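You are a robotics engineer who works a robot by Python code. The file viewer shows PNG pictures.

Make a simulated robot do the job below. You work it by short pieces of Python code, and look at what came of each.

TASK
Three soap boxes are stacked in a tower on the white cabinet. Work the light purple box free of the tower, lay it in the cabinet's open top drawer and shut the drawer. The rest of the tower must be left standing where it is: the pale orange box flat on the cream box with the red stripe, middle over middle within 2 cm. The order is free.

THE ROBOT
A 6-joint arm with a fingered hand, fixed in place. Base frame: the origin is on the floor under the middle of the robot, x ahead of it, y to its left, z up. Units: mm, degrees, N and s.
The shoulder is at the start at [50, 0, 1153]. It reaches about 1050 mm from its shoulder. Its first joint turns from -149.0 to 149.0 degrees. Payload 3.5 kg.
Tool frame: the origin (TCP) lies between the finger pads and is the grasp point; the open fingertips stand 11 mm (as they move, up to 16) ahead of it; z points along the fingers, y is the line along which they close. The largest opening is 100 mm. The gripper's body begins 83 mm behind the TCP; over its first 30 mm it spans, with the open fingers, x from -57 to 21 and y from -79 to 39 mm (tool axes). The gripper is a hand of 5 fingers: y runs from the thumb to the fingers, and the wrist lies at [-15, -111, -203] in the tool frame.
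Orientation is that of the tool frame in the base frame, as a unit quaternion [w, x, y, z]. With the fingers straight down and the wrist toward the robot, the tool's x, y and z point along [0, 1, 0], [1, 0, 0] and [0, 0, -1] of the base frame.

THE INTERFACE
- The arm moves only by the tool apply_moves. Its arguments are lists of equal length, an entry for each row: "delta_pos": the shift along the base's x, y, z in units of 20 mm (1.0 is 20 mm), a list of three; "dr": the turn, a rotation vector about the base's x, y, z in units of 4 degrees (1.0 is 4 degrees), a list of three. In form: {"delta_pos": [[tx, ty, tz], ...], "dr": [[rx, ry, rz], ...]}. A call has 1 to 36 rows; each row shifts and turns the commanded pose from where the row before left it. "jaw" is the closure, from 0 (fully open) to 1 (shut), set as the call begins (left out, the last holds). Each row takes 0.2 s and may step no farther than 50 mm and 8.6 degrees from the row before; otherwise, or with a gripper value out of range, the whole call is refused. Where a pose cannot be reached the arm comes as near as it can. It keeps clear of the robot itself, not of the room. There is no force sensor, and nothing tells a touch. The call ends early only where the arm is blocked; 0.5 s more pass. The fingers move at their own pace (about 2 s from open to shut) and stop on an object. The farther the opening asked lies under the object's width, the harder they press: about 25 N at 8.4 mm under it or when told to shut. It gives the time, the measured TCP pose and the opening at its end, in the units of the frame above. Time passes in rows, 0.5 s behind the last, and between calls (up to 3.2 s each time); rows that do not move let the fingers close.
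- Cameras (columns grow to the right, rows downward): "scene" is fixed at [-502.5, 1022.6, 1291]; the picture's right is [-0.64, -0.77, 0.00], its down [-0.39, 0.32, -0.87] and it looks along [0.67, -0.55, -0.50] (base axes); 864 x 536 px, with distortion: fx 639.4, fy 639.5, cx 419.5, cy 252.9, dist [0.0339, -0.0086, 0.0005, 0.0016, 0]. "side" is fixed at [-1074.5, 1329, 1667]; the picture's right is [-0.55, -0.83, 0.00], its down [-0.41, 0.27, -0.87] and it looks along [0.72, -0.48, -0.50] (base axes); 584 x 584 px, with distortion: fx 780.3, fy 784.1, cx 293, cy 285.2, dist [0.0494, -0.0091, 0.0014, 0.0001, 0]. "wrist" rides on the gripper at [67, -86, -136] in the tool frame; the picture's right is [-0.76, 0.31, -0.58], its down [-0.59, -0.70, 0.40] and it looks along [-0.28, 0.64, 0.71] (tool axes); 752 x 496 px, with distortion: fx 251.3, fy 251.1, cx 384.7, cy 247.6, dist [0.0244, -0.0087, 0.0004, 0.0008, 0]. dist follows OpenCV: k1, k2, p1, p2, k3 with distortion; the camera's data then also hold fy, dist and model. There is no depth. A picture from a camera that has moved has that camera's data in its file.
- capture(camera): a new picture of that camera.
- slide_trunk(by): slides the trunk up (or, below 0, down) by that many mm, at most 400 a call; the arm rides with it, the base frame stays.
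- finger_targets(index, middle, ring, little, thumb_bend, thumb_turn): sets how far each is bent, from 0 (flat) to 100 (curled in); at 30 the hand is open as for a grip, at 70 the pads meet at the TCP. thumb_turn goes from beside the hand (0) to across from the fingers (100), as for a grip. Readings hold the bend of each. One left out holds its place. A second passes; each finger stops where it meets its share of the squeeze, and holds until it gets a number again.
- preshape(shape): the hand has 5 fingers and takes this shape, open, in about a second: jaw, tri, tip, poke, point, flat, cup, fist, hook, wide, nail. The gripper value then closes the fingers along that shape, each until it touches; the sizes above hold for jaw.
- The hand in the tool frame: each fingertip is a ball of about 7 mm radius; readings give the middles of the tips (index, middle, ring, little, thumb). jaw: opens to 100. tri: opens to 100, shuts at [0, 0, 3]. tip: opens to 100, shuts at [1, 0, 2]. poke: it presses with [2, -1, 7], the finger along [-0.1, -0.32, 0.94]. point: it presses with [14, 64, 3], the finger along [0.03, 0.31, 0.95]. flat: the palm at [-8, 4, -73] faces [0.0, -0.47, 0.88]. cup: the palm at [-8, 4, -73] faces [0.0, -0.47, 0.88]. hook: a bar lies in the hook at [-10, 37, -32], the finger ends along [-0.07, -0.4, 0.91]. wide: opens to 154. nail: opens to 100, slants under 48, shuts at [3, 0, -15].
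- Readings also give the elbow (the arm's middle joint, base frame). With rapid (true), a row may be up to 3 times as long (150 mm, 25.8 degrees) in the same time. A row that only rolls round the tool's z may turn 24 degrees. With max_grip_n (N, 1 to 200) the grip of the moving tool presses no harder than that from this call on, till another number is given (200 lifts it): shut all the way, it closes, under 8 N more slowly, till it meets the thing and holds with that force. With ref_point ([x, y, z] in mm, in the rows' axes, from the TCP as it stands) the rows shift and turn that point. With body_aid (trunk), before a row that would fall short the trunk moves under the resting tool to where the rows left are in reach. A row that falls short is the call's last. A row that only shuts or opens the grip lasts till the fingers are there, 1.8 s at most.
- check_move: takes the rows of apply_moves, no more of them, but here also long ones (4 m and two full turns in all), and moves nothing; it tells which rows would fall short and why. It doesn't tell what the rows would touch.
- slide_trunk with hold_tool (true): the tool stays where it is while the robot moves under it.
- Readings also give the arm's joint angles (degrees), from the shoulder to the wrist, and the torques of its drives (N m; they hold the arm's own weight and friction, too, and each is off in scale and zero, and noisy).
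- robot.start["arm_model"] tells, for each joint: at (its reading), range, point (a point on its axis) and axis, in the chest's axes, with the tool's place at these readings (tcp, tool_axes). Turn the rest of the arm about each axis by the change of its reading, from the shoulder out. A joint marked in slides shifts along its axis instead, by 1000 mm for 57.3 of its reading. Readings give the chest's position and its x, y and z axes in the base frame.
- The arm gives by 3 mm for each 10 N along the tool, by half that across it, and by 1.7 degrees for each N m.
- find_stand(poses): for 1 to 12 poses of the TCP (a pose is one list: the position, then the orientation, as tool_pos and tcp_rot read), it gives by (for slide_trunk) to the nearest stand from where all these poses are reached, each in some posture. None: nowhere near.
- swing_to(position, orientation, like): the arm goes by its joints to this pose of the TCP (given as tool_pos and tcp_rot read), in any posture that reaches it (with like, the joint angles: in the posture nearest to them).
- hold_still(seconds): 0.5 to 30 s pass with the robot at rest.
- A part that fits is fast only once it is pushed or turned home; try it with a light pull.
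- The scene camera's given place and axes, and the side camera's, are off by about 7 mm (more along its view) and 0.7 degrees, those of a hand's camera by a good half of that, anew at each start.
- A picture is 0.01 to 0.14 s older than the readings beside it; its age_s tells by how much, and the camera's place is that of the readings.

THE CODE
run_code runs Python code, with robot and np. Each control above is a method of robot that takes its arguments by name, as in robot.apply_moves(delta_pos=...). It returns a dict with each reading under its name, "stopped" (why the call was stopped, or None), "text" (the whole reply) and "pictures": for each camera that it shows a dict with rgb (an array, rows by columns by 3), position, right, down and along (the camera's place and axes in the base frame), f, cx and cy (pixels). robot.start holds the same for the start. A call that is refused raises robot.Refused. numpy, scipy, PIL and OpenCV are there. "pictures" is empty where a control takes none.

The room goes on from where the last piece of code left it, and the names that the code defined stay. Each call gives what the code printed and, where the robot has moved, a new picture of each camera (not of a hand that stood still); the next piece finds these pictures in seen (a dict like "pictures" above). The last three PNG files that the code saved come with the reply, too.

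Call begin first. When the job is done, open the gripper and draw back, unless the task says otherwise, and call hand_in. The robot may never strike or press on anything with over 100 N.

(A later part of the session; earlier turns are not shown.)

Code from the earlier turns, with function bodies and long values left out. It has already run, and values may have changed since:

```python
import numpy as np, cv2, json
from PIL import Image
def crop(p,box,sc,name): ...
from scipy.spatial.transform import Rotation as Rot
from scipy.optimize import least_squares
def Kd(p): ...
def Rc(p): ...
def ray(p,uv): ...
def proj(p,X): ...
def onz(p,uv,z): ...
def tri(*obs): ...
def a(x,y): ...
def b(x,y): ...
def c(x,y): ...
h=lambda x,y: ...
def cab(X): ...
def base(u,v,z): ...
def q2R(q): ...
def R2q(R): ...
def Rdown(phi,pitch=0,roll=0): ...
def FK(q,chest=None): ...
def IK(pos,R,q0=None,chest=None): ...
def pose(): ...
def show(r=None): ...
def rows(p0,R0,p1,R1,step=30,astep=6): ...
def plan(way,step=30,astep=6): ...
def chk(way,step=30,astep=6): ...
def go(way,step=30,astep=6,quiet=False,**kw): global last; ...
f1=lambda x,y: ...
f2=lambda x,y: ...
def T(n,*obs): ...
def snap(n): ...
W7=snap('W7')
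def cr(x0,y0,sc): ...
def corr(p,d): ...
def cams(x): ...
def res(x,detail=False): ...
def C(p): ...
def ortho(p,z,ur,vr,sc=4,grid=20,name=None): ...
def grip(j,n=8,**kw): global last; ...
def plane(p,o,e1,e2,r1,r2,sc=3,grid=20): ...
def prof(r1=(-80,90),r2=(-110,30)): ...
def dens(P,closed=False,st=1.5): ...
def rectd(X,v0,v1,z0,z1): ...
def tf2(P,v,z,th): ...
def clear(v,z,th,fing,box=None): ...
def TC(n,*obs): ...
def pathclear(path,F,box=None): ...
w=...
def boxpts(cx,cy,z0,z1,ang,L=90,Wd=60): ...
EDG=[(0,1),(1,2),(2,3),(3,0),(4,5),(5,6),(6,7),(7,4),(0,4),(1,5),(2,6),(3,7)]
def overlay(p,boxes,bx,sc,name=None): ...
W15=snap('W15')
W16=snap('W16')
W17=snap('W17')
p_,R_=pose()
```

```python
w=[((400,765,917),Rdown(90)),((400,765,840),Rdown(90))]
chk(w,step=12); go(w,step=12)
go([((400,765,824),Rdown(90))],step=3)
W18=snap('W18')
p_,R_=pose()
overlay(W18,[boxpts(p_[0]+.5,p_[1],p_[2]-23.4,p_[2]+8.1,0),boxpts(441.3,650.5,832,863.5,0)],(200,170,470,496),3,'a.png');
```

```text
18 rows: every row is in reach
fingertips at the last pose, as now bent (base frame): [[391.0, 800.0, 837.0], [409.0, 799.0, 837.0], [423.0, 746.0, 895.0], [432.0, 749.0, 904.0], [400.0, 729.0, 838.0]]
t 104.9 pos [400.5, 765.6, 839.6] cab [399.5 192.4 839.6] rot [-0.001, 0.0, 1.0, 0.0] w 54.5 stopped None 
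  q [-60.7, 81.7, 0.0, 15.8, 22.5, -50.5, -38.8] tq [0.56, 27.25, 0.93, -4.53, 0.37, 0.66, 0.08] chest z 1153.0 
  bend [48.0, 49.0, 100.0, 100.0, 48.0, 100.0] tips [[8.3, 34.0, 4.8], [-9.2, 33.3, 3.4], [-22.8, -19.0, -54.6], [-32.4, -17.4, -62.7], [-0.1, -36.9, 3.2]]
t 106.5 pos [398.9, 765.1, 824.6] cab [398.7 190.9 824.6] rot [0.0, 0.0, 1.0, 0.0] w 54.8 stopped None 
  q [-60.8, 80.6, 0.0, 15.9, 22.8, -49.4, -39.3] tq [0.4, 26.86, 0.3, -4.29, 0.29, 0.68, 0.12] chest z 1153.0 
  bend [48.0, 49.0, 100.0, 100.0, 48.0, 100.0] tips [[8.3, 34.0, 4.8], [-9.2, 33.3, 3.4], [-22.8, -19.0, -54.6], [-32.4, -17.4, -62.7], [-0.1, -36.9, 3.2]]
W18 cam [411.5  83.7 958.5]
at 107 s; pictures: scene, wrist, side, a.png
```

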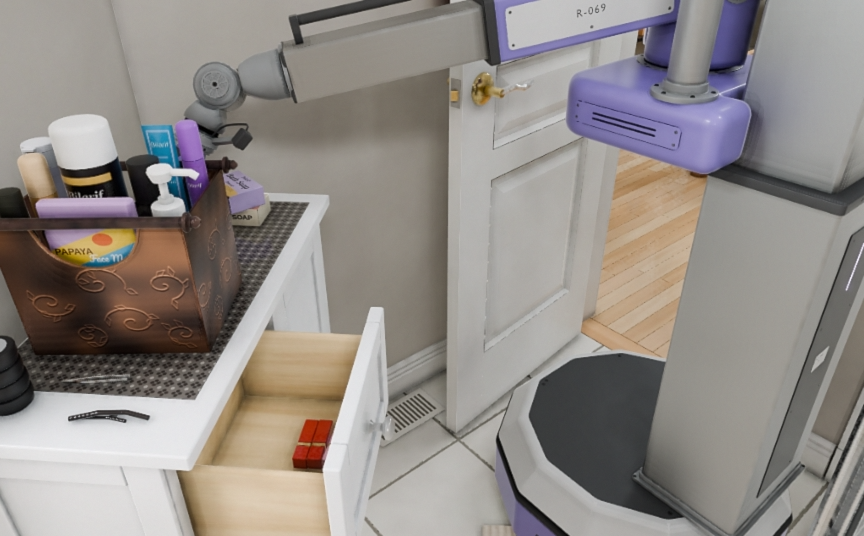

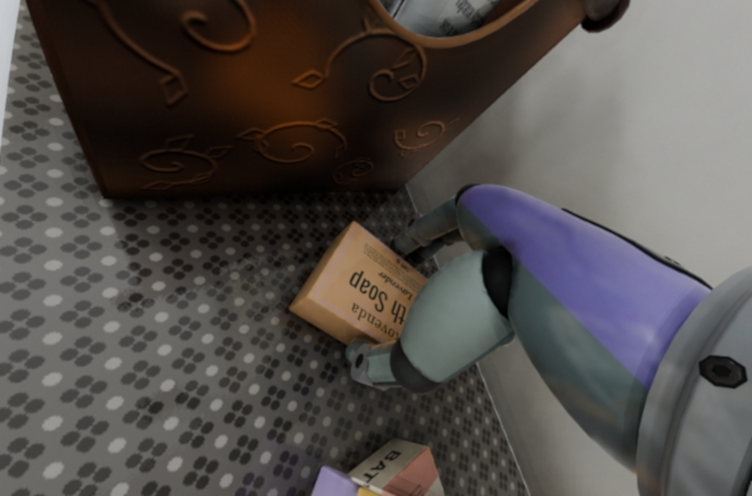

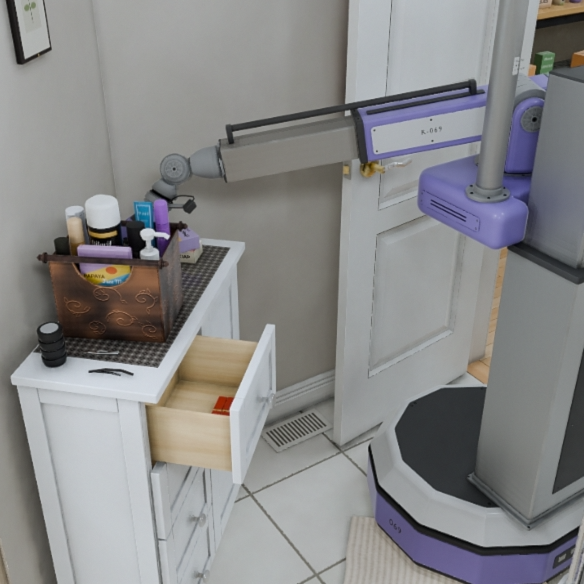

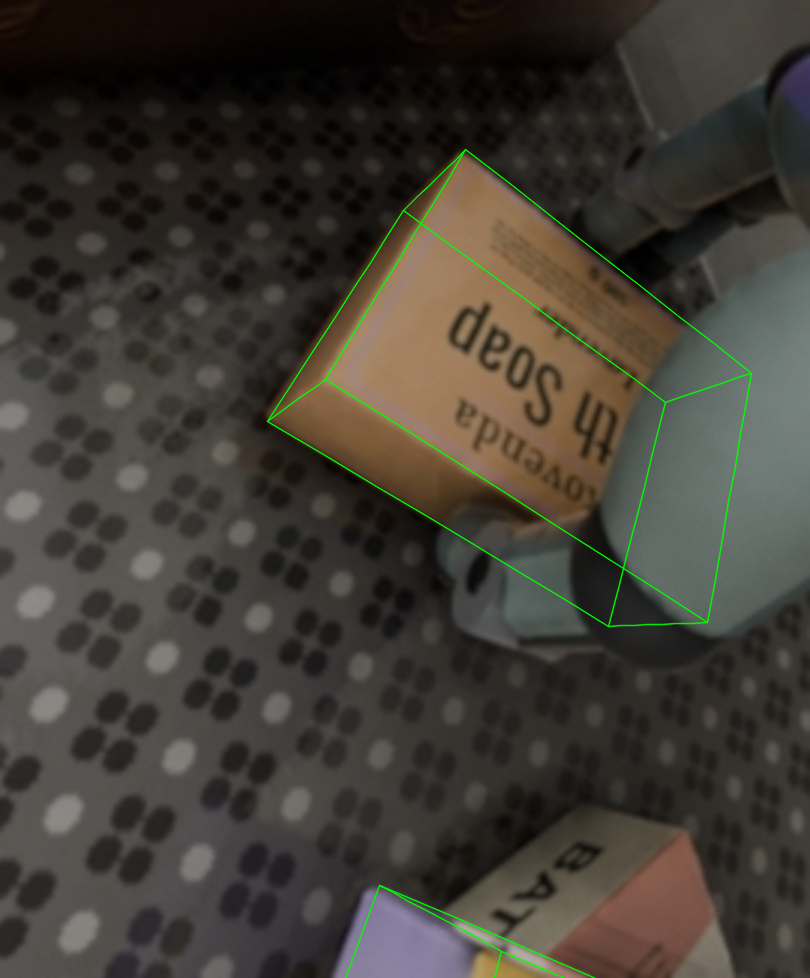

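```python
go([((399,765,822.7),Rdown(90))],step=2)
grip(0.2,n=9)
go([((399,765,930),Rdown(90))],step=10)
W19=snap('W19')
overlay(W19,[boxpts(399.5,764.5,800.5,832,0),boxpts(441.3,650.5,832,863.5,0)],(200,170,470,496),3,'a.png');
```

```text
t 107.6 pos [397.8, 766.2, 823.8] cab [397.2 190.9 823.8] rot [0.0, 0.0, 1.0, 0.0] w 54.8 stopped None 
  q [-60.9, 80.5, 0.0, 15.9, 22.8, -49.3, -39.3] tq [0.41, 26.71, 0.7, -5.17, 0.32, 0.64, 0.11] chest z 1153.0 
  bend [48.0, 49.0, 100.0, 100.0, 48.0, 100.0] tips [[8.3, 34.0, 4.8], [-9.2, 33.3, 3.4], [-22.8, -19.0, -54.6], [-32.4, -17.4, -62.7], [-0.1, -36.9, 3.2]]
t 110.7 pos [398.2, 765.7, 823.6] cab [397.8 190.9 823.6] rot [0.0, 0.0, 1.0, 0.0] w 82.4 stopped None 
  q [-60.8, 80.5, 0.0, 15.9, 22.9, -49.3, -39.3] tq [0.71, 25.09, 0.46, -4.55, 0.35, 0.62, 0.09] chest z 1153.0 
  bend [38.0, 38.0, 93.0, 96.0, 37.0, 99.0] tips [[8.0, 46.9, 3.1], [-8.4, 46.4, 3.5], [-23.7, -15.7, -40.9], [-34.4, -15.9, -49.3], [-0.3, -47.6, 2.2]]
t 113.3 pos [400.7, 765.3, 930.0] cab [399.9 192.4 930. ] rot [0.0, 0.001, 1.0, 0.0] w 82.4 stopped None 
  q [-60.6, 88.6, 0.0, 15.3, 20.7, -56.9, -35.7] tq [0.33, 25.88, 1.31, -0.89, 0.32, 0.55, 0.13] chest z 1153.0 
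  bend [38.0, 38.0, 93.0, 96.0, 37.0, 99.0] tips [[8.0, 46.9, 3.1], [-8.4, 46.4, 3.5], [-23.7, -15.7, -40.9], [-34.4, -15.9, -49.3], [-0.3, -47.6, 2.2]]
W19 cam [ 414.    83.6 1065.7]
at 114 s; pictures: scene, wrist, side, a.png
```

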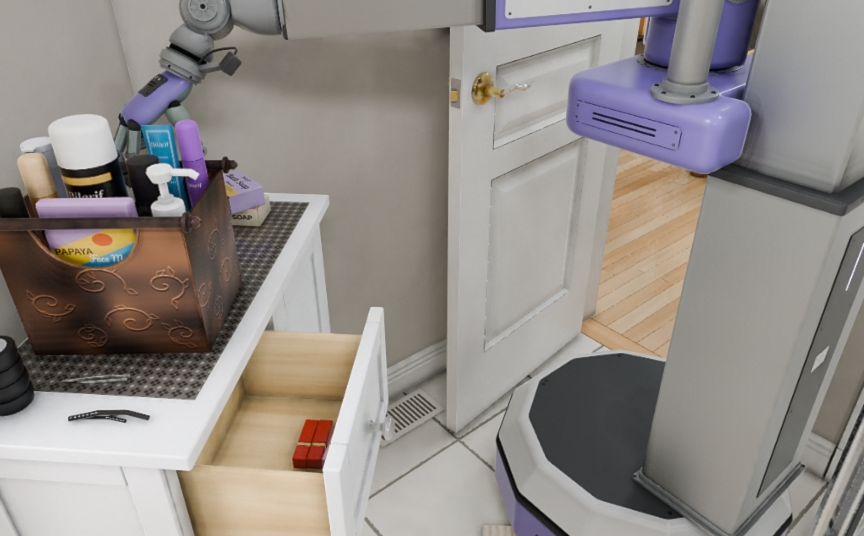

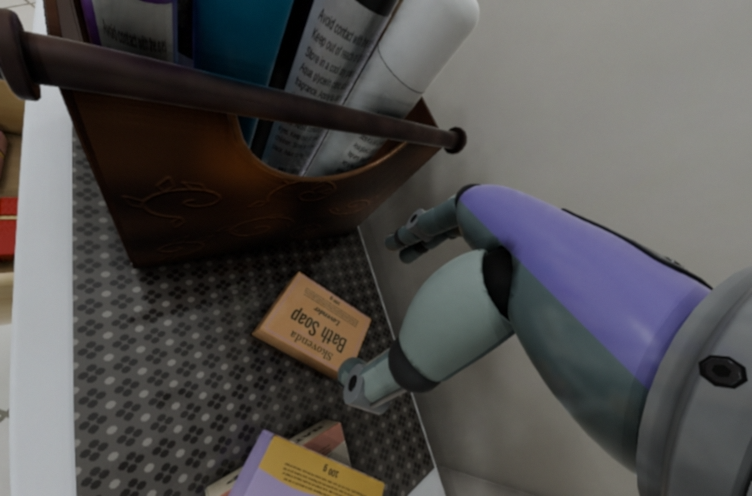

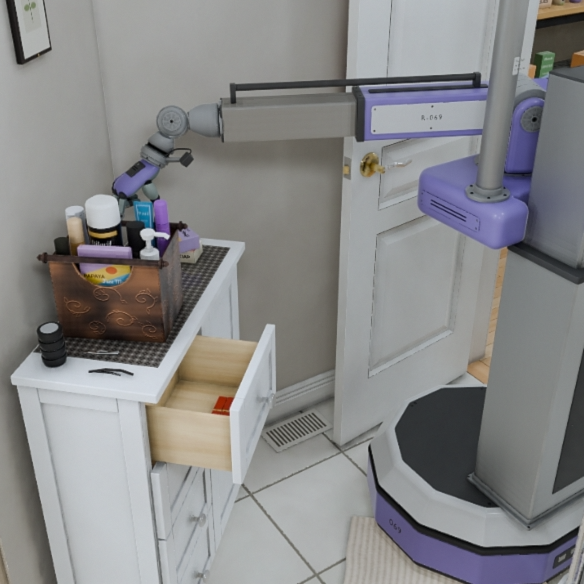

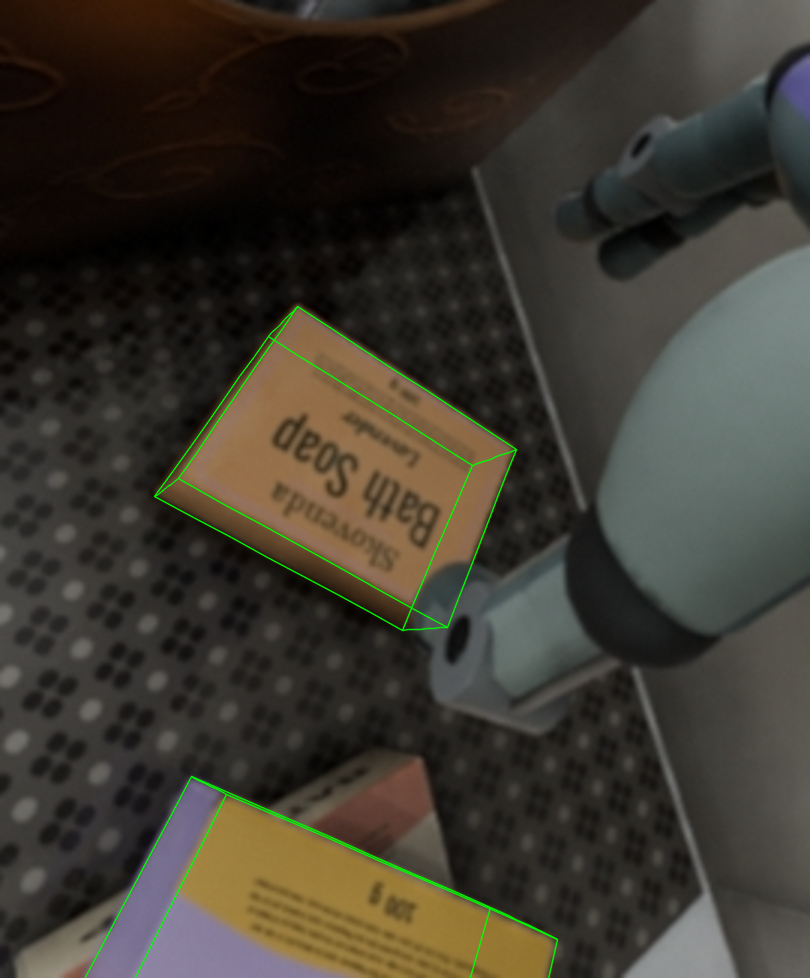

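```python
PINCH=[(-56,-50),(-55,-15),(-46,5),(-41,13),(-33,11),(33,11),(46,11),(47,-32),(41,-72)]
def boxtool(b,thg,yc=-1):
    t=np.radians(thg); Q=np.array([(yc-30,b-31.5),(yc+30,b-31.5),(yc+30,b),(yc-30,b)])
    return np.c_[Q[:,0]*np.cos(t)-Q[:,1]*np.sin(t), Q[:,0]*np.sin(t)+Q[:,1]*np.cos(t)]
for b_,thg in ((22,4),):
    BX=boxtool(b_,thg); print(b_,thg, tf2(BX,0,0,thg))
    pathclear([(-80,880,0),(-51,830,0),(-51,720,0),(-48,690,0),(-36,676,0),(-15,668,2),(5,663,6),(14,657,6),(22,648,5),(23,636,4)],PINCH,BX)
```

```text
22 4 [[-31.    9.5]
 [ 29.    9.5]
 [ 29.  -22. ]
 [-31.  -22. ]]
(-51, 830, 0) {'top': 22, 'front': 52, 'fwall': 81, 'bwall': 115, 'floor': 204, 'lips': 184, 'basket': 39, 'Btop': 31, 'Bfront': 52, 'Bfwall': 77, 'Bbwall': 121, 'Bfloor': 193, 'Blips': 173}
(-51, 720, 0) {'top': 11, 'front': 13, 'fwall': 5, 'bwall': 81, 'floor': 94, 'lips': 74, 'basket': 39, 'Btop': 28, 'Bfront': 37, 'Bfwall': 28, 'Bbwall': 98, 'Bfloor': 83, 'Blips': 64}
(-48, 690, 0) {'top': 15, 'front': 13, 'fwall': 5, 'bwall': 78, 'floor': 64, 'lips': 44, 'basket': 45, 'Btop': 59, 'Bfront': 37, 'Bfwall': 28, 'Bbwall': 95, 'Bfloor': 53, 'Blips': 34}
(-36, 676, 0) {'top': 16, 'front': 16, 'fwall': 7, 'bwall': 66, 'floor': 50, 'lips': 30, 'basket': 51, 'Btop': 85, 'Bfront': 40, 'Bfwall': 31, 'Bbwall': 83, 'Bfloor': 39, 'Blips': 21}
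(-15, 668, 2) {'top': 12, 'front': 16, 'fwall': 19, 'bwall': 46, 'floor': 41, 'lips': 21, 'basket': 45, 'Btop': 96, 'Bfront': 52, 'Bfwall': 43, 'Bbwall': 63, 'Bfloor': 32, 'Blips': 14}
(5, 663, 6) {'top': 9, 'front': 17, 'fwall': 38, 'bwall': 25, 'floor': 33, 'lips': 13, 'basket': 41, 'Btop': 102, 'Bfront': 73, 'Bfwall': 64, 'Bbwall': 42, 'Bfloor': 27, 'Blips': 10}
(14, 657, 6) {'top': 9, 'front': 15, 'fwall': 38, 'bwall': 16, 'floor': 27, 'lips': 11, 'basket': 41, 'Btop': 105, 'Bfront': 94, 'Bfwall': 85, 'Bbwall': 33, 'Bfloor': 21, 'Blips': 12}
(22, 648, 5) {'top': 10, 'front': 15, 'fwall': 40, 'bwall': 8, 'floor': 18, 'lips': 12, 'basket': 42, 'Btop': 111, 'Bfront': 103, 'Bfwall': 94, 'Bbwall': 26, 'Bfloor': 12, 'Blips': 19}
(23, 636, 4) {'top': 15, 'front': 12, 'fwall': 33, 'bwall': 7, 'floor': 7, 'lips': 9, 'basket': 45, 'Btop': 121, 'Bfront': 111, 'Bfwall': 102, 'Bbwall': 25, 'Bfloor': 1, 'Blips': 27}
at 114 s; pictures: none, as the robot has not moved
```

```python
go([((441.3,651.5,930),Rdown(90,4))],step=15,quiet=True)
last=robot.preshape(shape='tip'); grip(0.17,n=8)
go([((441.3,651.5,885),Rdown(90,4))],step=10)
W20=snap('W20')
overlay(W20,[boxpts(441.3,650.5,832,863.5,0)],(220,170,470,430),4,'a.png');
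```

```text
t 119.5 pos [442.6, 650.5, 929.7] cab [511.  141.6 929.7] rot [0.001, 0.0, 0.999, 0.033] w 82.7 stopped None 
  q [-52.2, 87.7, 0.0, 10.5, 28.6, -56.7, -47.0] tq [0.58, 23.25, 0.76, -1.31, 0.38, 0.53, 0.15] chest z 1153.0 
  bend [37.0, 91.0, 94.0, 96.0, 36.0, 99.0] tips [[0.8, 47.7, 1.7], [-9.2, -11.8, -32.6], [-24.2, -16.9, -41.0], [-33.3, -16.2, -48.7], [-0.1, -50.7, 3.3]]
t 120.9 pos [440.0, 651.5, 884.9] cab [508.5 140.5 884.9] rot [0.001, 0.0, 0.999, 0.033] w 82.7 stopped None 
  q [-52.4, 83.8, 0.0, 10.7, 29.9, -53.2, -49.2] tq [0.39, 22.33, 0.73, -3.34, 0.41, 0.47, 0.05] chest z 1153.0 
  bend [37.0, 91.0, 94.0, 96.0, 36.0, 99.0] tips [[0.8, 47.7, 1.7], [-9.2, -11.8, -32.6], [-24.2, -16.9, -41.0], [-33.3, -16.2, -48.7], [-0.1, -50.7, 3.3]]
W20 cam [ 527.3   26.  1015.3]
at 121 s; pictures: scene, wrist, side, a.png
```

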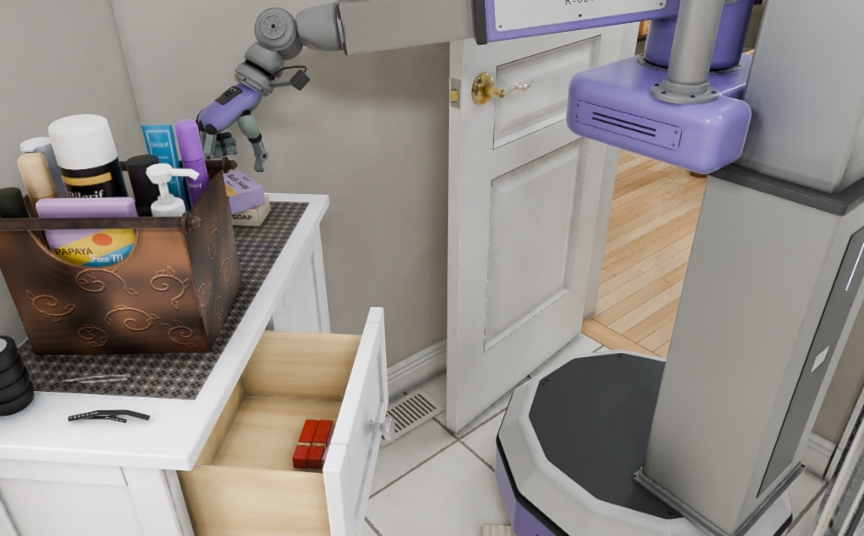

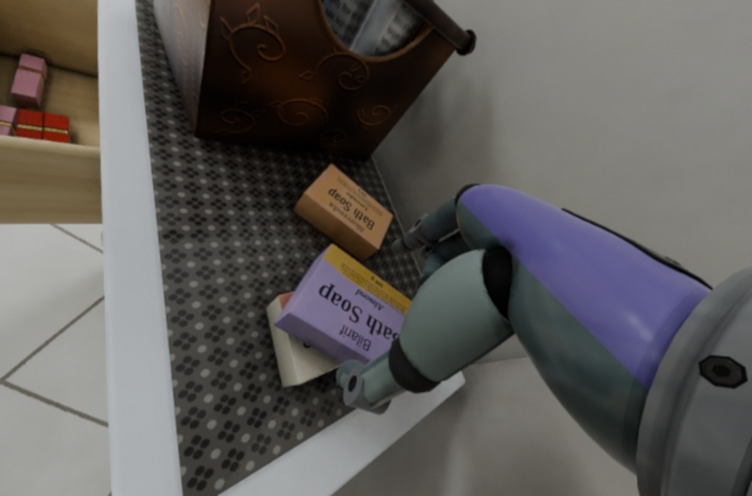

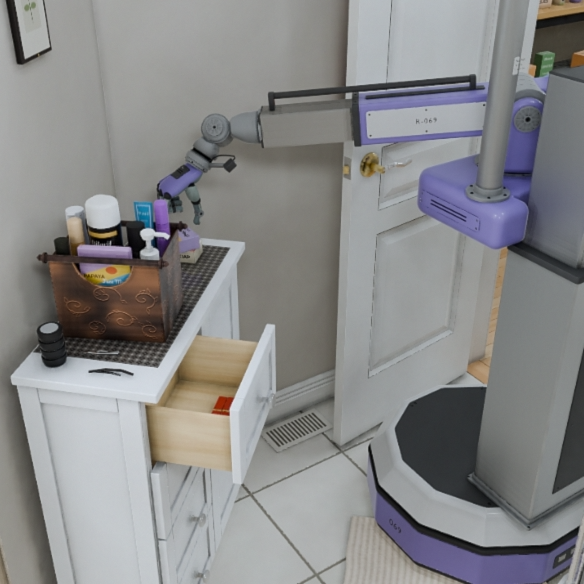

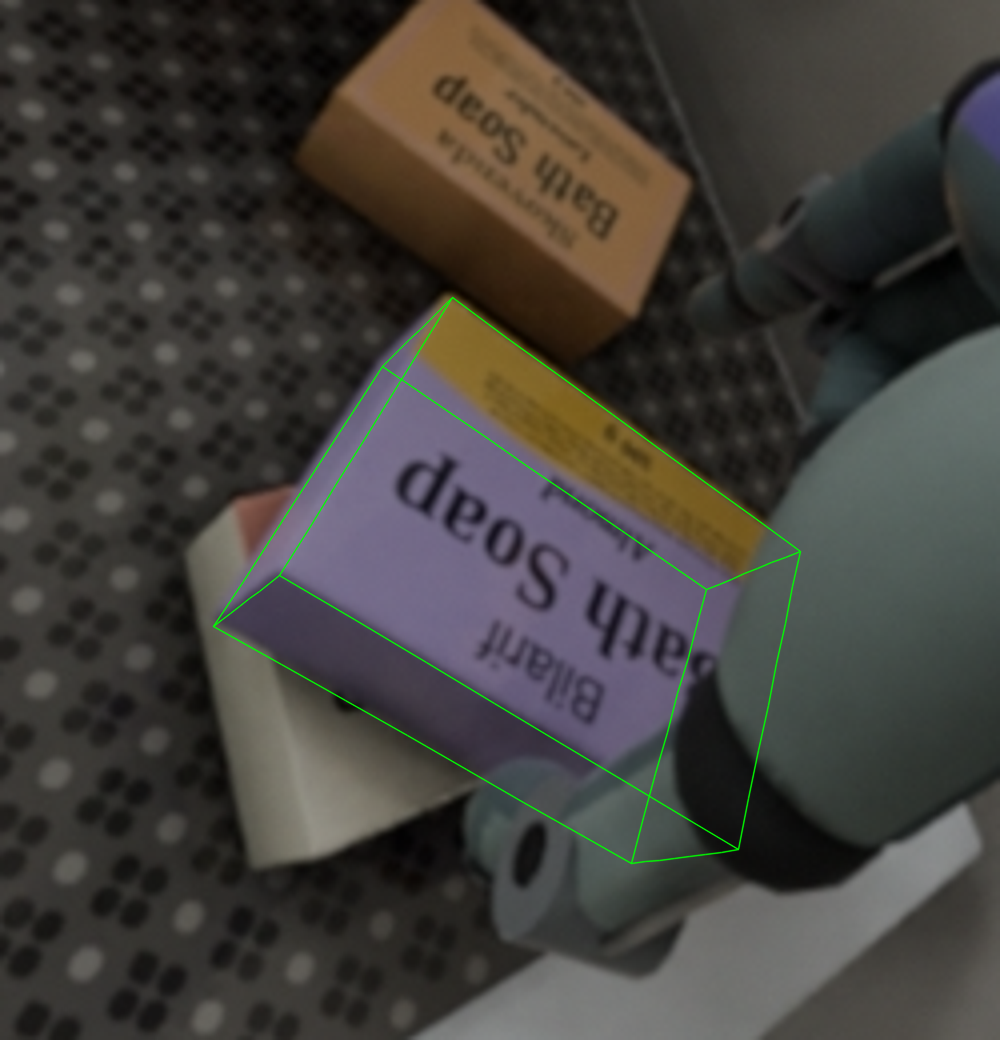

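```python
go([((441.0,651.2,854.5),Rdown(90,4))],step=6)
grip(1.0,n=12,max_grip_n=12)
pg,Rg=pose(); PB=(boxpts(441,650.5,832,863.5,0)-pg)@Rg   # box corners in tool frame
W21=snap('W21')
go([(pg+[0,0,25],Rdown(90,4))],step=4)
W22=snap('W22'); p_,R_=pose()
Image.fromarray(np.hstack([overlay(W21,[PB@Rg.T+pg],(240,190,450,430),3),overlay(W22,[PB@R_.T+p_],(240,190,450,430),3)])).save('a.png')
crop(robot.capture(camera='scene')['pictures']['scene'],(190,110,340,250),7,'b.png')
```

```text
t 123.1 pos [441.7, 652.8, 854.6] cab [508.8 142.6 854.6] rot [0.0, 0.001, 0.999, 0.039] w 82.7 stopped None 
  q [-52.2, 81.1, 0.0, 10.9, 31.7, -50.7, -51.5] tq [0.46, 22.96, 0.67, -4.25, 0.45, 0.52, 0.1] chest z 1153.0 
  bend [37.0, 91.0, 94.0, 96.0, 36.0, 99.0] tips [[0.8, 47.7, 1.7], [-9.2, -11.8, -32.6], [-24.2, -16.9, -41.0], [-33.3, -16.2, -48.7], [-0.1, -50.7, 3.3]]
t 127.1 pos [441.9, 652.6, 854.8] cab [509.  142.6 854.8] rot [0.0, 0.0, 0.999, 0.037] w 50.2 stopped None 
  q [-52.3, 81.2, 0.0, 10.9, 31.4, -50.8, -51.2] tq [-0.02, 21.53, 0.86, -3.14, 0.43, 0.47, 0.12] chest z 1153.0 
  bend [51.0, 100.0, 100.0, 100.0, 47.0, 100.0] tips [[0.1, 29.7, 2.7], [-7.9, -14.8, -48.4], [-23.1, -18.7, -55.0], [-32.0, -17.2, -62.3], [0.0, -38.9, 3.8]]
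W21 cam [529.1  25.1 983.6]
t 129.5 pos [441.2, 651.4, 880.3] cab [509.4 141.2 880.3] rot [0.0, 0.0, 0.999, 0.037] w 50.4 stopped None 
  q [-52.2, 83.4, 0.0, 10.7, 30.6, -52.7, -49.9] tq [0.74, 24.3, 0.07, -2.98, 0.52, 0.58, 0.14] chest z 1153.0 
  bend [51.0, 100.0, 100.0, 100.0, 47.0, 100.0] tips [[0.1, 29.7, 2.7], [-7.9, -14.8, -48.4], [-23.1, -18.7, -55.0], [-32.0, -17.2, -62.3], [0.0, -38.9, 3.8]]
W22 cam [ 529.4   26.6 1009. ]
at 130 s; pictures: scene, wrist, side, a.png, b.png
```

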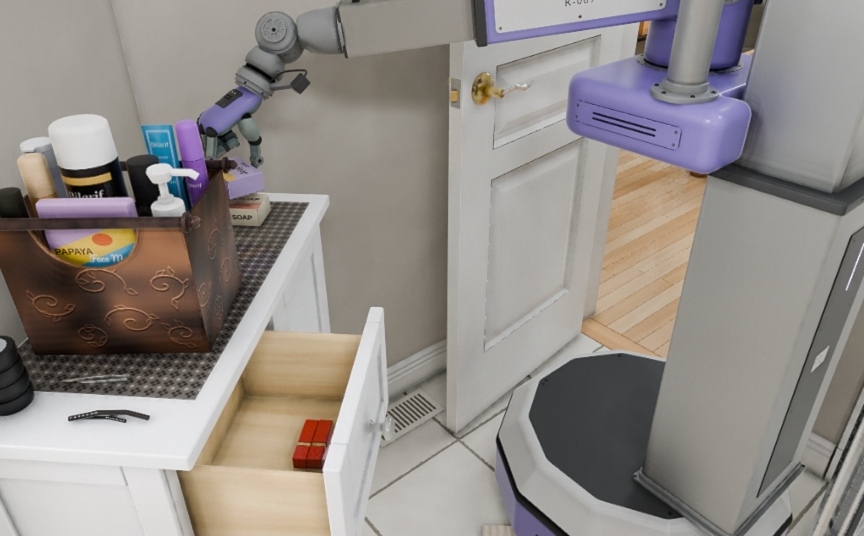

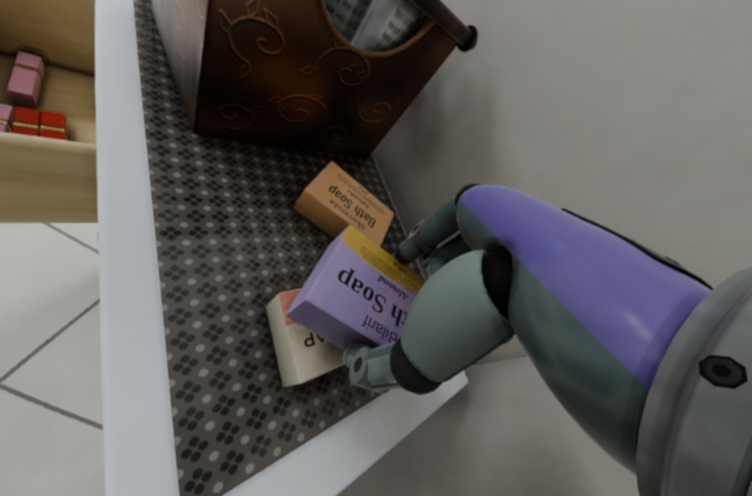

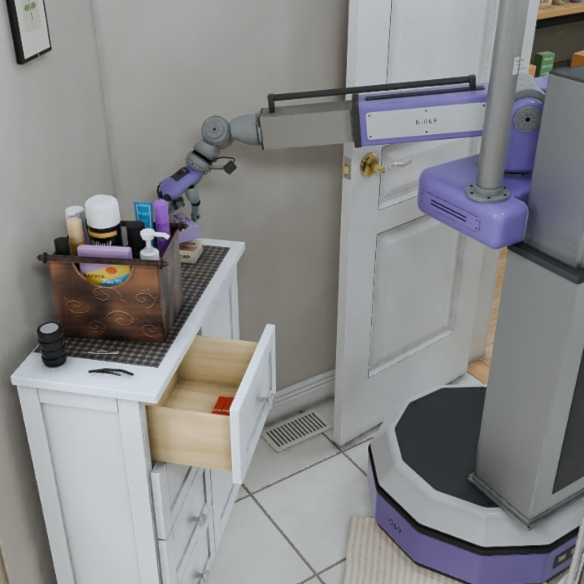

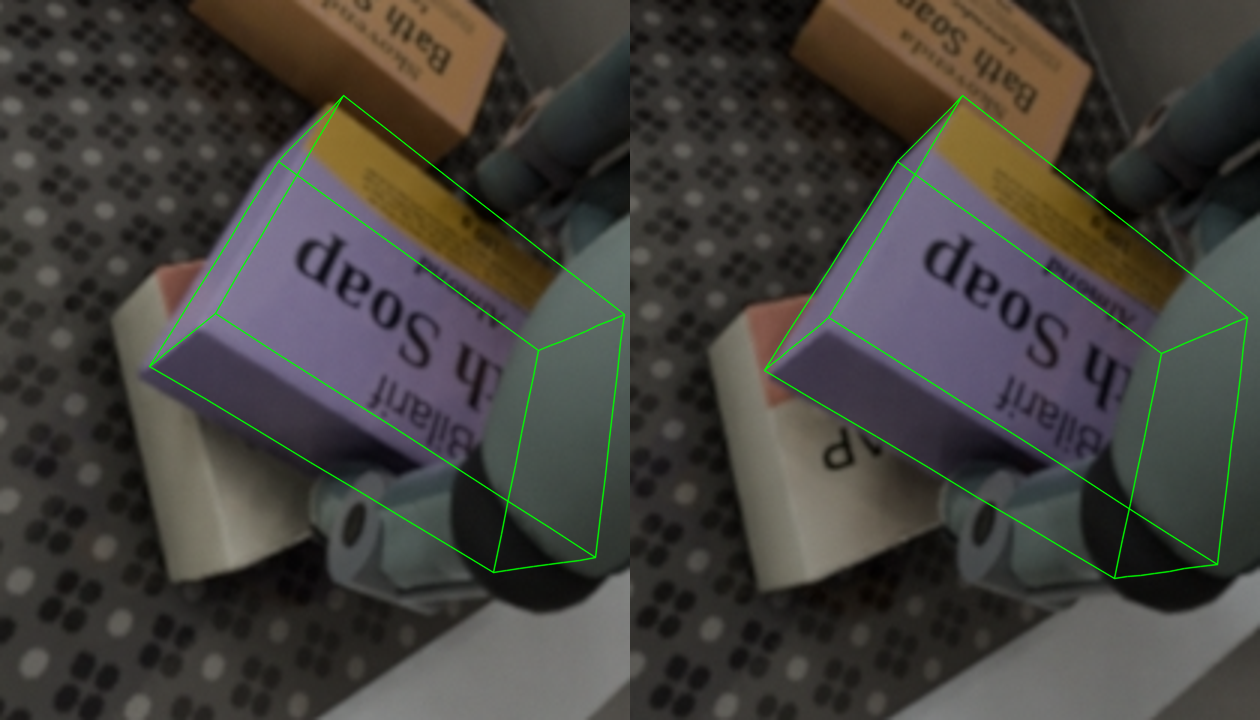

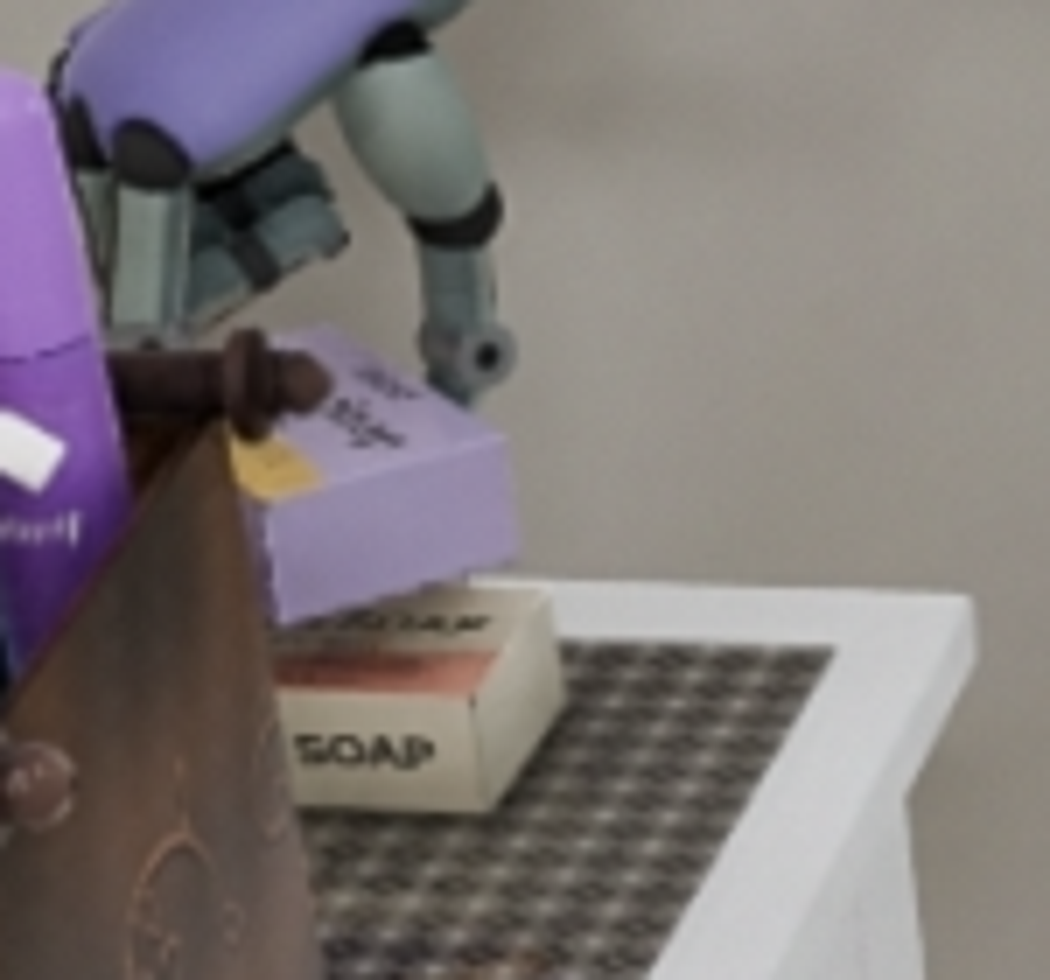

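```python
last=robot.hold_still(seconds=3); show()
W23=snap('W23')
Image.fromarray(np.hstack([overlay(W22,[],(270,210,430,380),4),overlay(W23,[],(270,210,430,380),4)])).save('a.png')
S23=robot.capture(camera='scene')['pictures']['scene']
crop(S23,(210,140,290,220),12,'b.png')
```

```text
t 133.0 pos [441.1, 651.5, 880.3] cab [509.3 141.2 880.3] rot [0.0, 0.0, 0.999, 0.038] w 50.4 stopped None 
  q [-52.2, 83.3, 0.0, 10.7, 30.6, -52.7, -49.9] tq [0.69, 24.56, 0.39, -4.09, 0.41, 0.53, 0.07] chest z 1153.0 
  bend [51.0, 100.0, 100.0, 100.0, 47.0, 100.0] tips [[0.1, 29.7, 2.7], [-7.9, -14.8, -48.4], [-23.1, -18.7, -55.0], [-32.0, -17.2, -62.3], [0.0, -38.9, 3.8]]
W23 cam [ 529.4   26.6 1008.9]
at 133 s; pictures: scene, wrist, side, a.png, b.png
```

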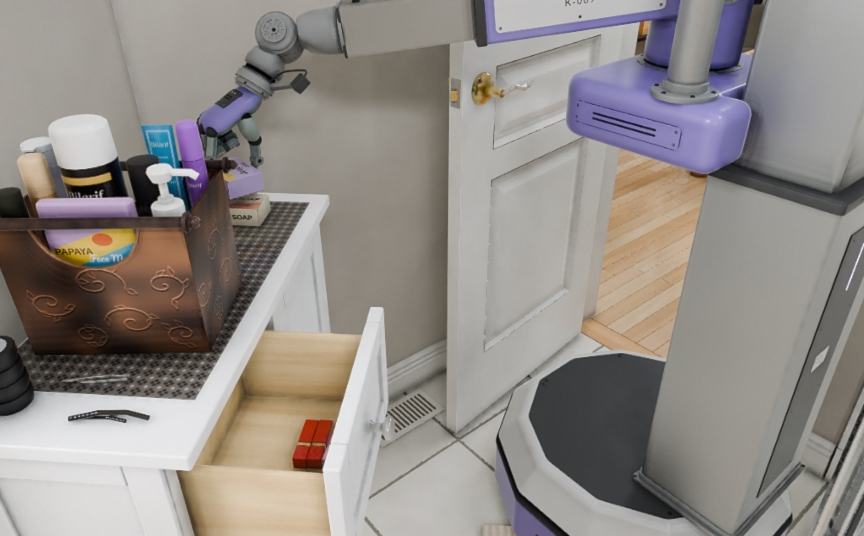

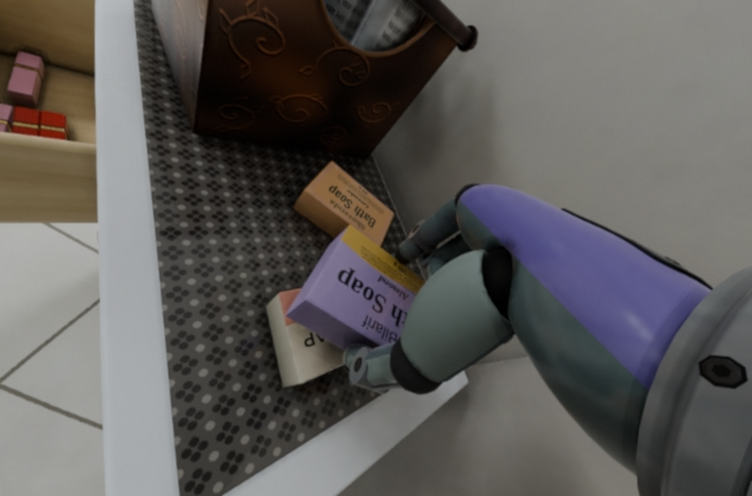

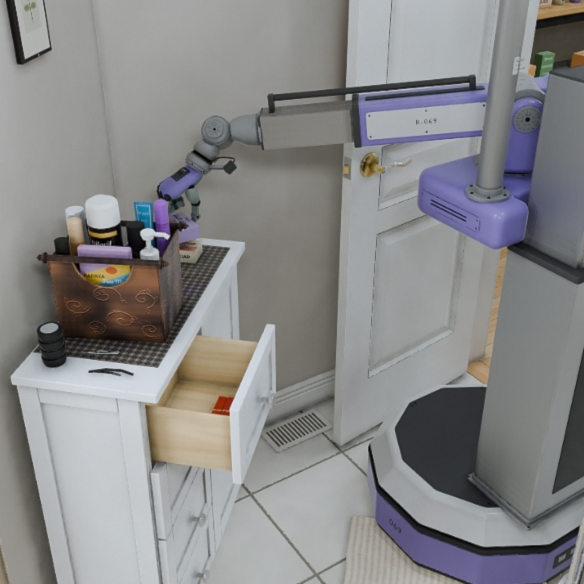

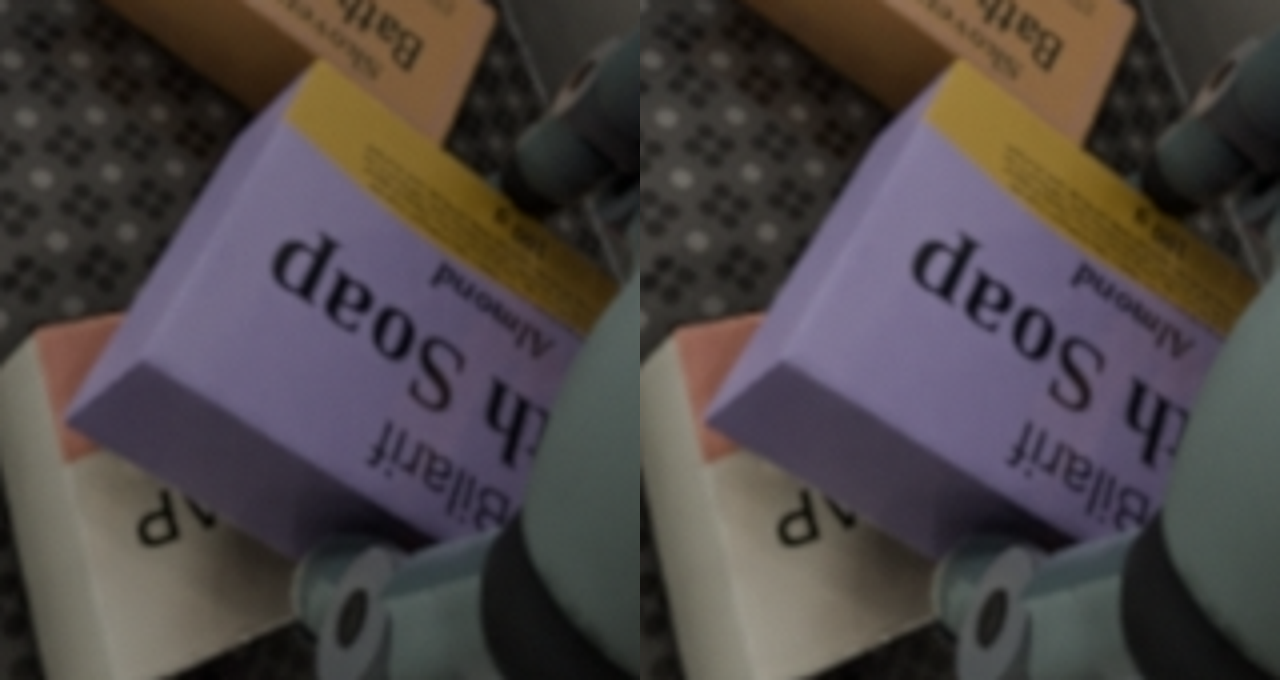

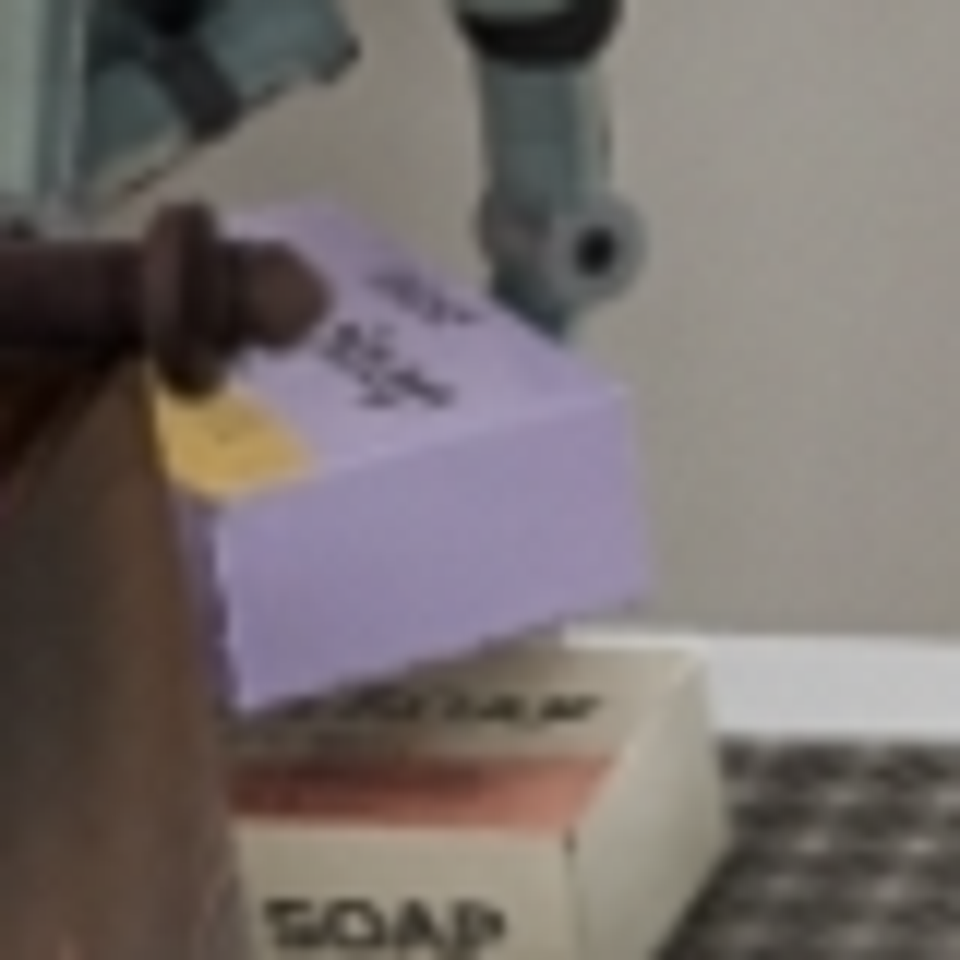

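```python
B0=boxpts(0,0,-15.75,15.75,0)
def fitbox(obs,c0,ang=0):
    def f(x):
        B=B0@Rot.from_rotvec(np.radians(x[3:])).as_matrix().T+x[:3]
        return np.concatenate([proj(C(p),B[i])[0]-uv for p,i,uv in obs])
    r=least_squares(f,np.r_[c0,0,0,ang]); print('centre',r.x[:3],'rotvec',r.x[3:],'res',np.abs(r.fun).max().round(2))
    return B0@Rot.from_rotvec(np.radians(r.x[3:])).as_matrix().T+r.x[:3]
g=cr(270,210,4); gs=cr(210,140,12)
Bw=fitbox([(W23,4,g(143,360)),(W23,0,g(64,420)),(W23,7,g(318,59)),(W23,3,g(240,137)),(S23,4,gs(630,388)),(S23,0,gs(655,590)),(S23,7,gs(218,505)),(S23,3,gs(243,718)),(S23,5,gs(330,200))],[441,648,873])
p_,R_=pose(); PB=(Bw-p_)@R_; print(PB); print(Bw-p_)
```

```text
centre [441.3 649.2 871.9] rotvec [ 1.4 -0.1  0.6] res 1.25
[[ 44.5 -34.2  22.4]
 [-45.5 -33.2  22.3]
 [-44.9  26.7  25.4]
 [ 45.1  25.7  25.5]
 [ 44.5 -32.6  -9.1]
 [-45.5 -31.6  -9.2]
 [-44.8  28.3  -6.1]
 [ 45.2  27.3  -6. ]]
[[-44.5 -32.4 -24.9]
 [ 45.5 -31.4 -24.7]
 [ 44.9  28.5 -23.3]
 [-45.1  27.6 -23.5]
 [-44.5 -33.2   6.5]
 [ 45.5 -32.2   6.7]
 [ 44.8  27.8   8.2]
 [-45.2  26.8   8. ]]
at 133 s; pictures: none, as the robot has not moved
```

```python
BX=np.array([(-32,-9.1),(27.8,-6),(26.2,25.5),(-33.7,22.4)])
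PINCH=[(-56,-50),(-56,-15),(-47,5),(-42,14),(-33,11),(27,11),(40,11),(45,-32),(41,-72)]
path=[(-80,880,0),(-49,830,0),(-48,720,0),(-46,692,0),(-35,677,0),(-15,669,2),(5,664,5),(14,659,5),(23,650,4),(25,637,3)]
pathclear(path,PINCH,BX)
w=[((441,651,950),Rdown(90,4)),((400,600,960),Rdown(75,0)),((260,600,960),Rdown(60,-3)),((150,630,950),Rdown(50,-3)),(base(205,-80,900),Rdown(45,0))]
for p1,R1 in w: print(cab(p1),IK(np.array(p1),R1))
chk(w,step=20,astep=4)
```

```text
(-49, 830, 0) {'top': 25, 'front': 52, 'fwall': 81, 'bwall': 118, 'floor': 203, 'lips': 183, 'basket': 39, 'Btop': 30, 'Bfront': 51, 'Bfwall': 75, 'Bbwall': 120, 'Bfloor': 192, 'Blips': 172}
(-48, 720, 0) {'top': 10, 'front': 16, 'fwall': 7, 'bwall': 81, 'floor': 93, 'lips': 73, 'basket': 38, 'Btop': 28, 'Bfront': 38, 'Bfwall': 29, 'Bbwall': 97, 'Bfloor': 82, 'Blips': 62}
(-46, 692, 0) {'top': 13, 'front': 16, 'fwall': 7, 'bwall': 78, 'floor': 65, 'lips': 45, 'basket': 42, 'Btop': 60, 'Bfront': 38, 'Bfwall': 29, 'Bbwall': 95, 'Bfloor': 54, 'Blips': 34}
(-35, 677, 0) {'top': 14, 'front': 18, 'fwall': 9, 'bwall': 67, 'floor': 50, 'lips': 30, 'basket': 49, 'Btop': 85, 'Bfront': 40, 'Bfwall': 31, 'Bbwall': 84, 'Bfloor': 38, 'Blips': 20}
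(-15, 669, 2) {'top': 11, 'front': 17, 'fwall': 20, 'bwall': 48, 'floor': 41, 'lips': 21, 'basket': 45, 'Btop': 97, 'Bfront': 51, 'Bfwall': 42, 'Bbwall': 64, 'Bfloor': 31, 'Blips': 12}
(5, 664, 5) {'top': 7, 'front': 19, 'fwall': 38, 'bwall': 30, 'floor': 33, 'lips': 13, 'basket': 39, 'Btop': 103, 'Bfront': 72, 'Bfwall': 63, 'Bbwall': 44, 'Bfloor': 26, 'Blips': 8}
(14, 659, 5) {'top': 7, 'front': 20, 'fwall': 41, 'bwall': 21, 'floor': 28, 'lips': 12, 'basket': 39, 'Btop': 107, 'Bfront': 92, 'Bfwall': 83, 'Bbwall': 35, 'Bfloor': 21, 'Blips': 11}
(23, 650, 4) {'top': 7, 'front': 20, 'fwall': 44, 'bwall': 11, 'floor': 20, 'lips': 12, 'basket': 39, 'Btop': 112, 'Bfront': 101, 'Bfwall': 92, 'Bbwall': 26, 'Bfloor': 12, 'Blips': 18}
(25, 637, 3) {'top': 11, 'front': 17, 'fwall': 38, 'bwall': 9, 'floor': 8, 'lips': 11, 'basket': 42, 'Btop': 121, 'Bfront': 110, 'Bfwall': 101, 'Bbwall': 25, 'Bfloor': 0, 'Blips': 26}
[509.5 140.8 950. ] [-52.4  89.3   0.   10.5  28.1 -58.  -46. ]
[517.1  75.8 960. ] [-55.6  91.    0.    6.4  13.8 -56.3 -23.5]
[418.8 -23.9 960. ] [-71.3  91.7   0.    3.1  -7.5 -58.4  13.3]
[320.2 -81.2 950. ] [-85.2  90.6   0.    3.7 -21.2 -63.3  40.2]
[205. -80. 900.] [-94.5  85.4   0.    8.4 -31.  -63.   58.3]
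28 rows: every row is in reach
fingertips at the last pose, as now bent (base frame): [[92.0, 734.0, 896.0], [66.0, 697.0, 949.0], [74.0, 684.0, 955.0], [82.0, 679.0, 962.0], [43.0, 685.0, 896.0]]
at 133 s; pictures: scene, wrist, side
```

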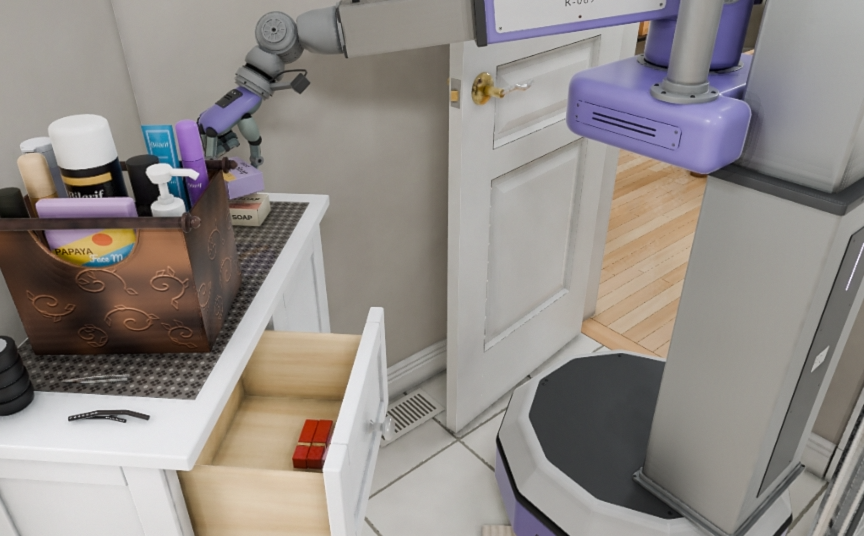

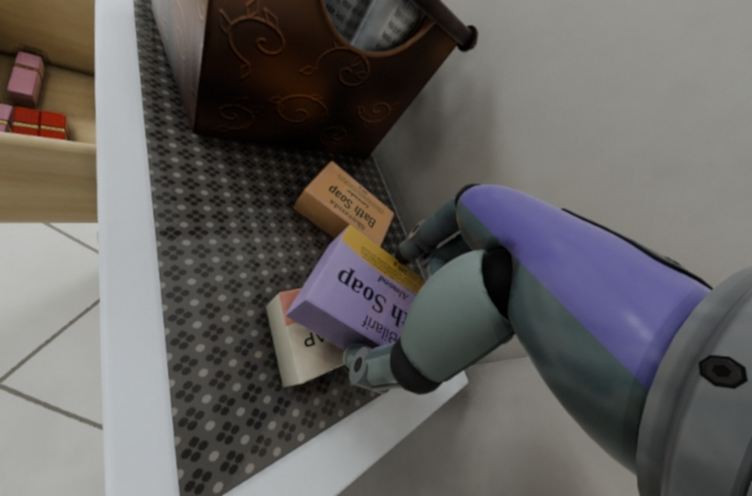

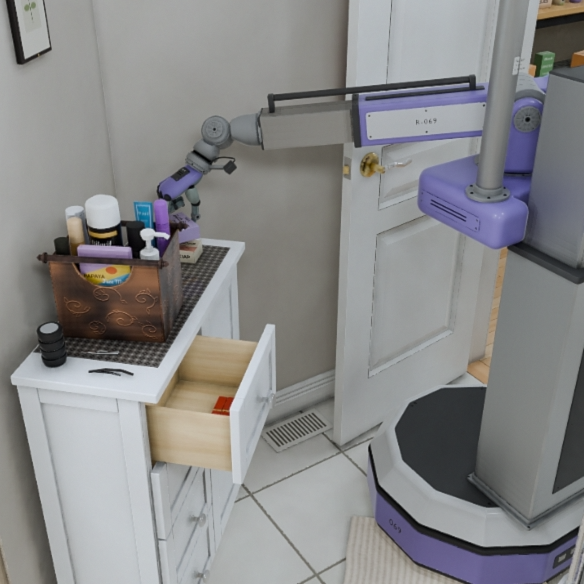

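```python
go(w+[(base(205,-49,835),Rdown(45,0))],step=16,astep=3)
W24=snap('W24'); p_,R_=pose(); S24=robot.capture(camera='scene')['pictures']['scene']
overlay(W24,[PB@R_.T+p_],(240,190,450,430),4,'a.png'); overlay(S24,[PB@R_.T+p_],(220,220,400,420),5,'b.png');
```

```text
t 143.2 pos [91.8, 736.2, 834.9] cab [203.7 -48.  834.9] rot [-0.002, 0.381, 0.924, -0.001] w 49.9 stopped None 
  q [-92.1, 80.1, 0.0, 10.0, -31.2, -57.0, 59.0] tq [-0.36, 22.75, 0.6, -4.94, -0.54, 0.46, 0.12] chest z 1153.5 
  bend [51.0, 100.0, 100.0, 100.0, 47.0, 100.0] tips [[0.1, 29.7, 2.7], [-7.9, -14.8, -48.4], [-23.1, -18.7, -55.0], [-32.0, -17.2, -62.3], [0.0, -38.9, 3.8]]
W24 cam [ 137.  -134.7  971.6]
at 144 s; pictures: scene, wrist, side, a.png, b.png
```

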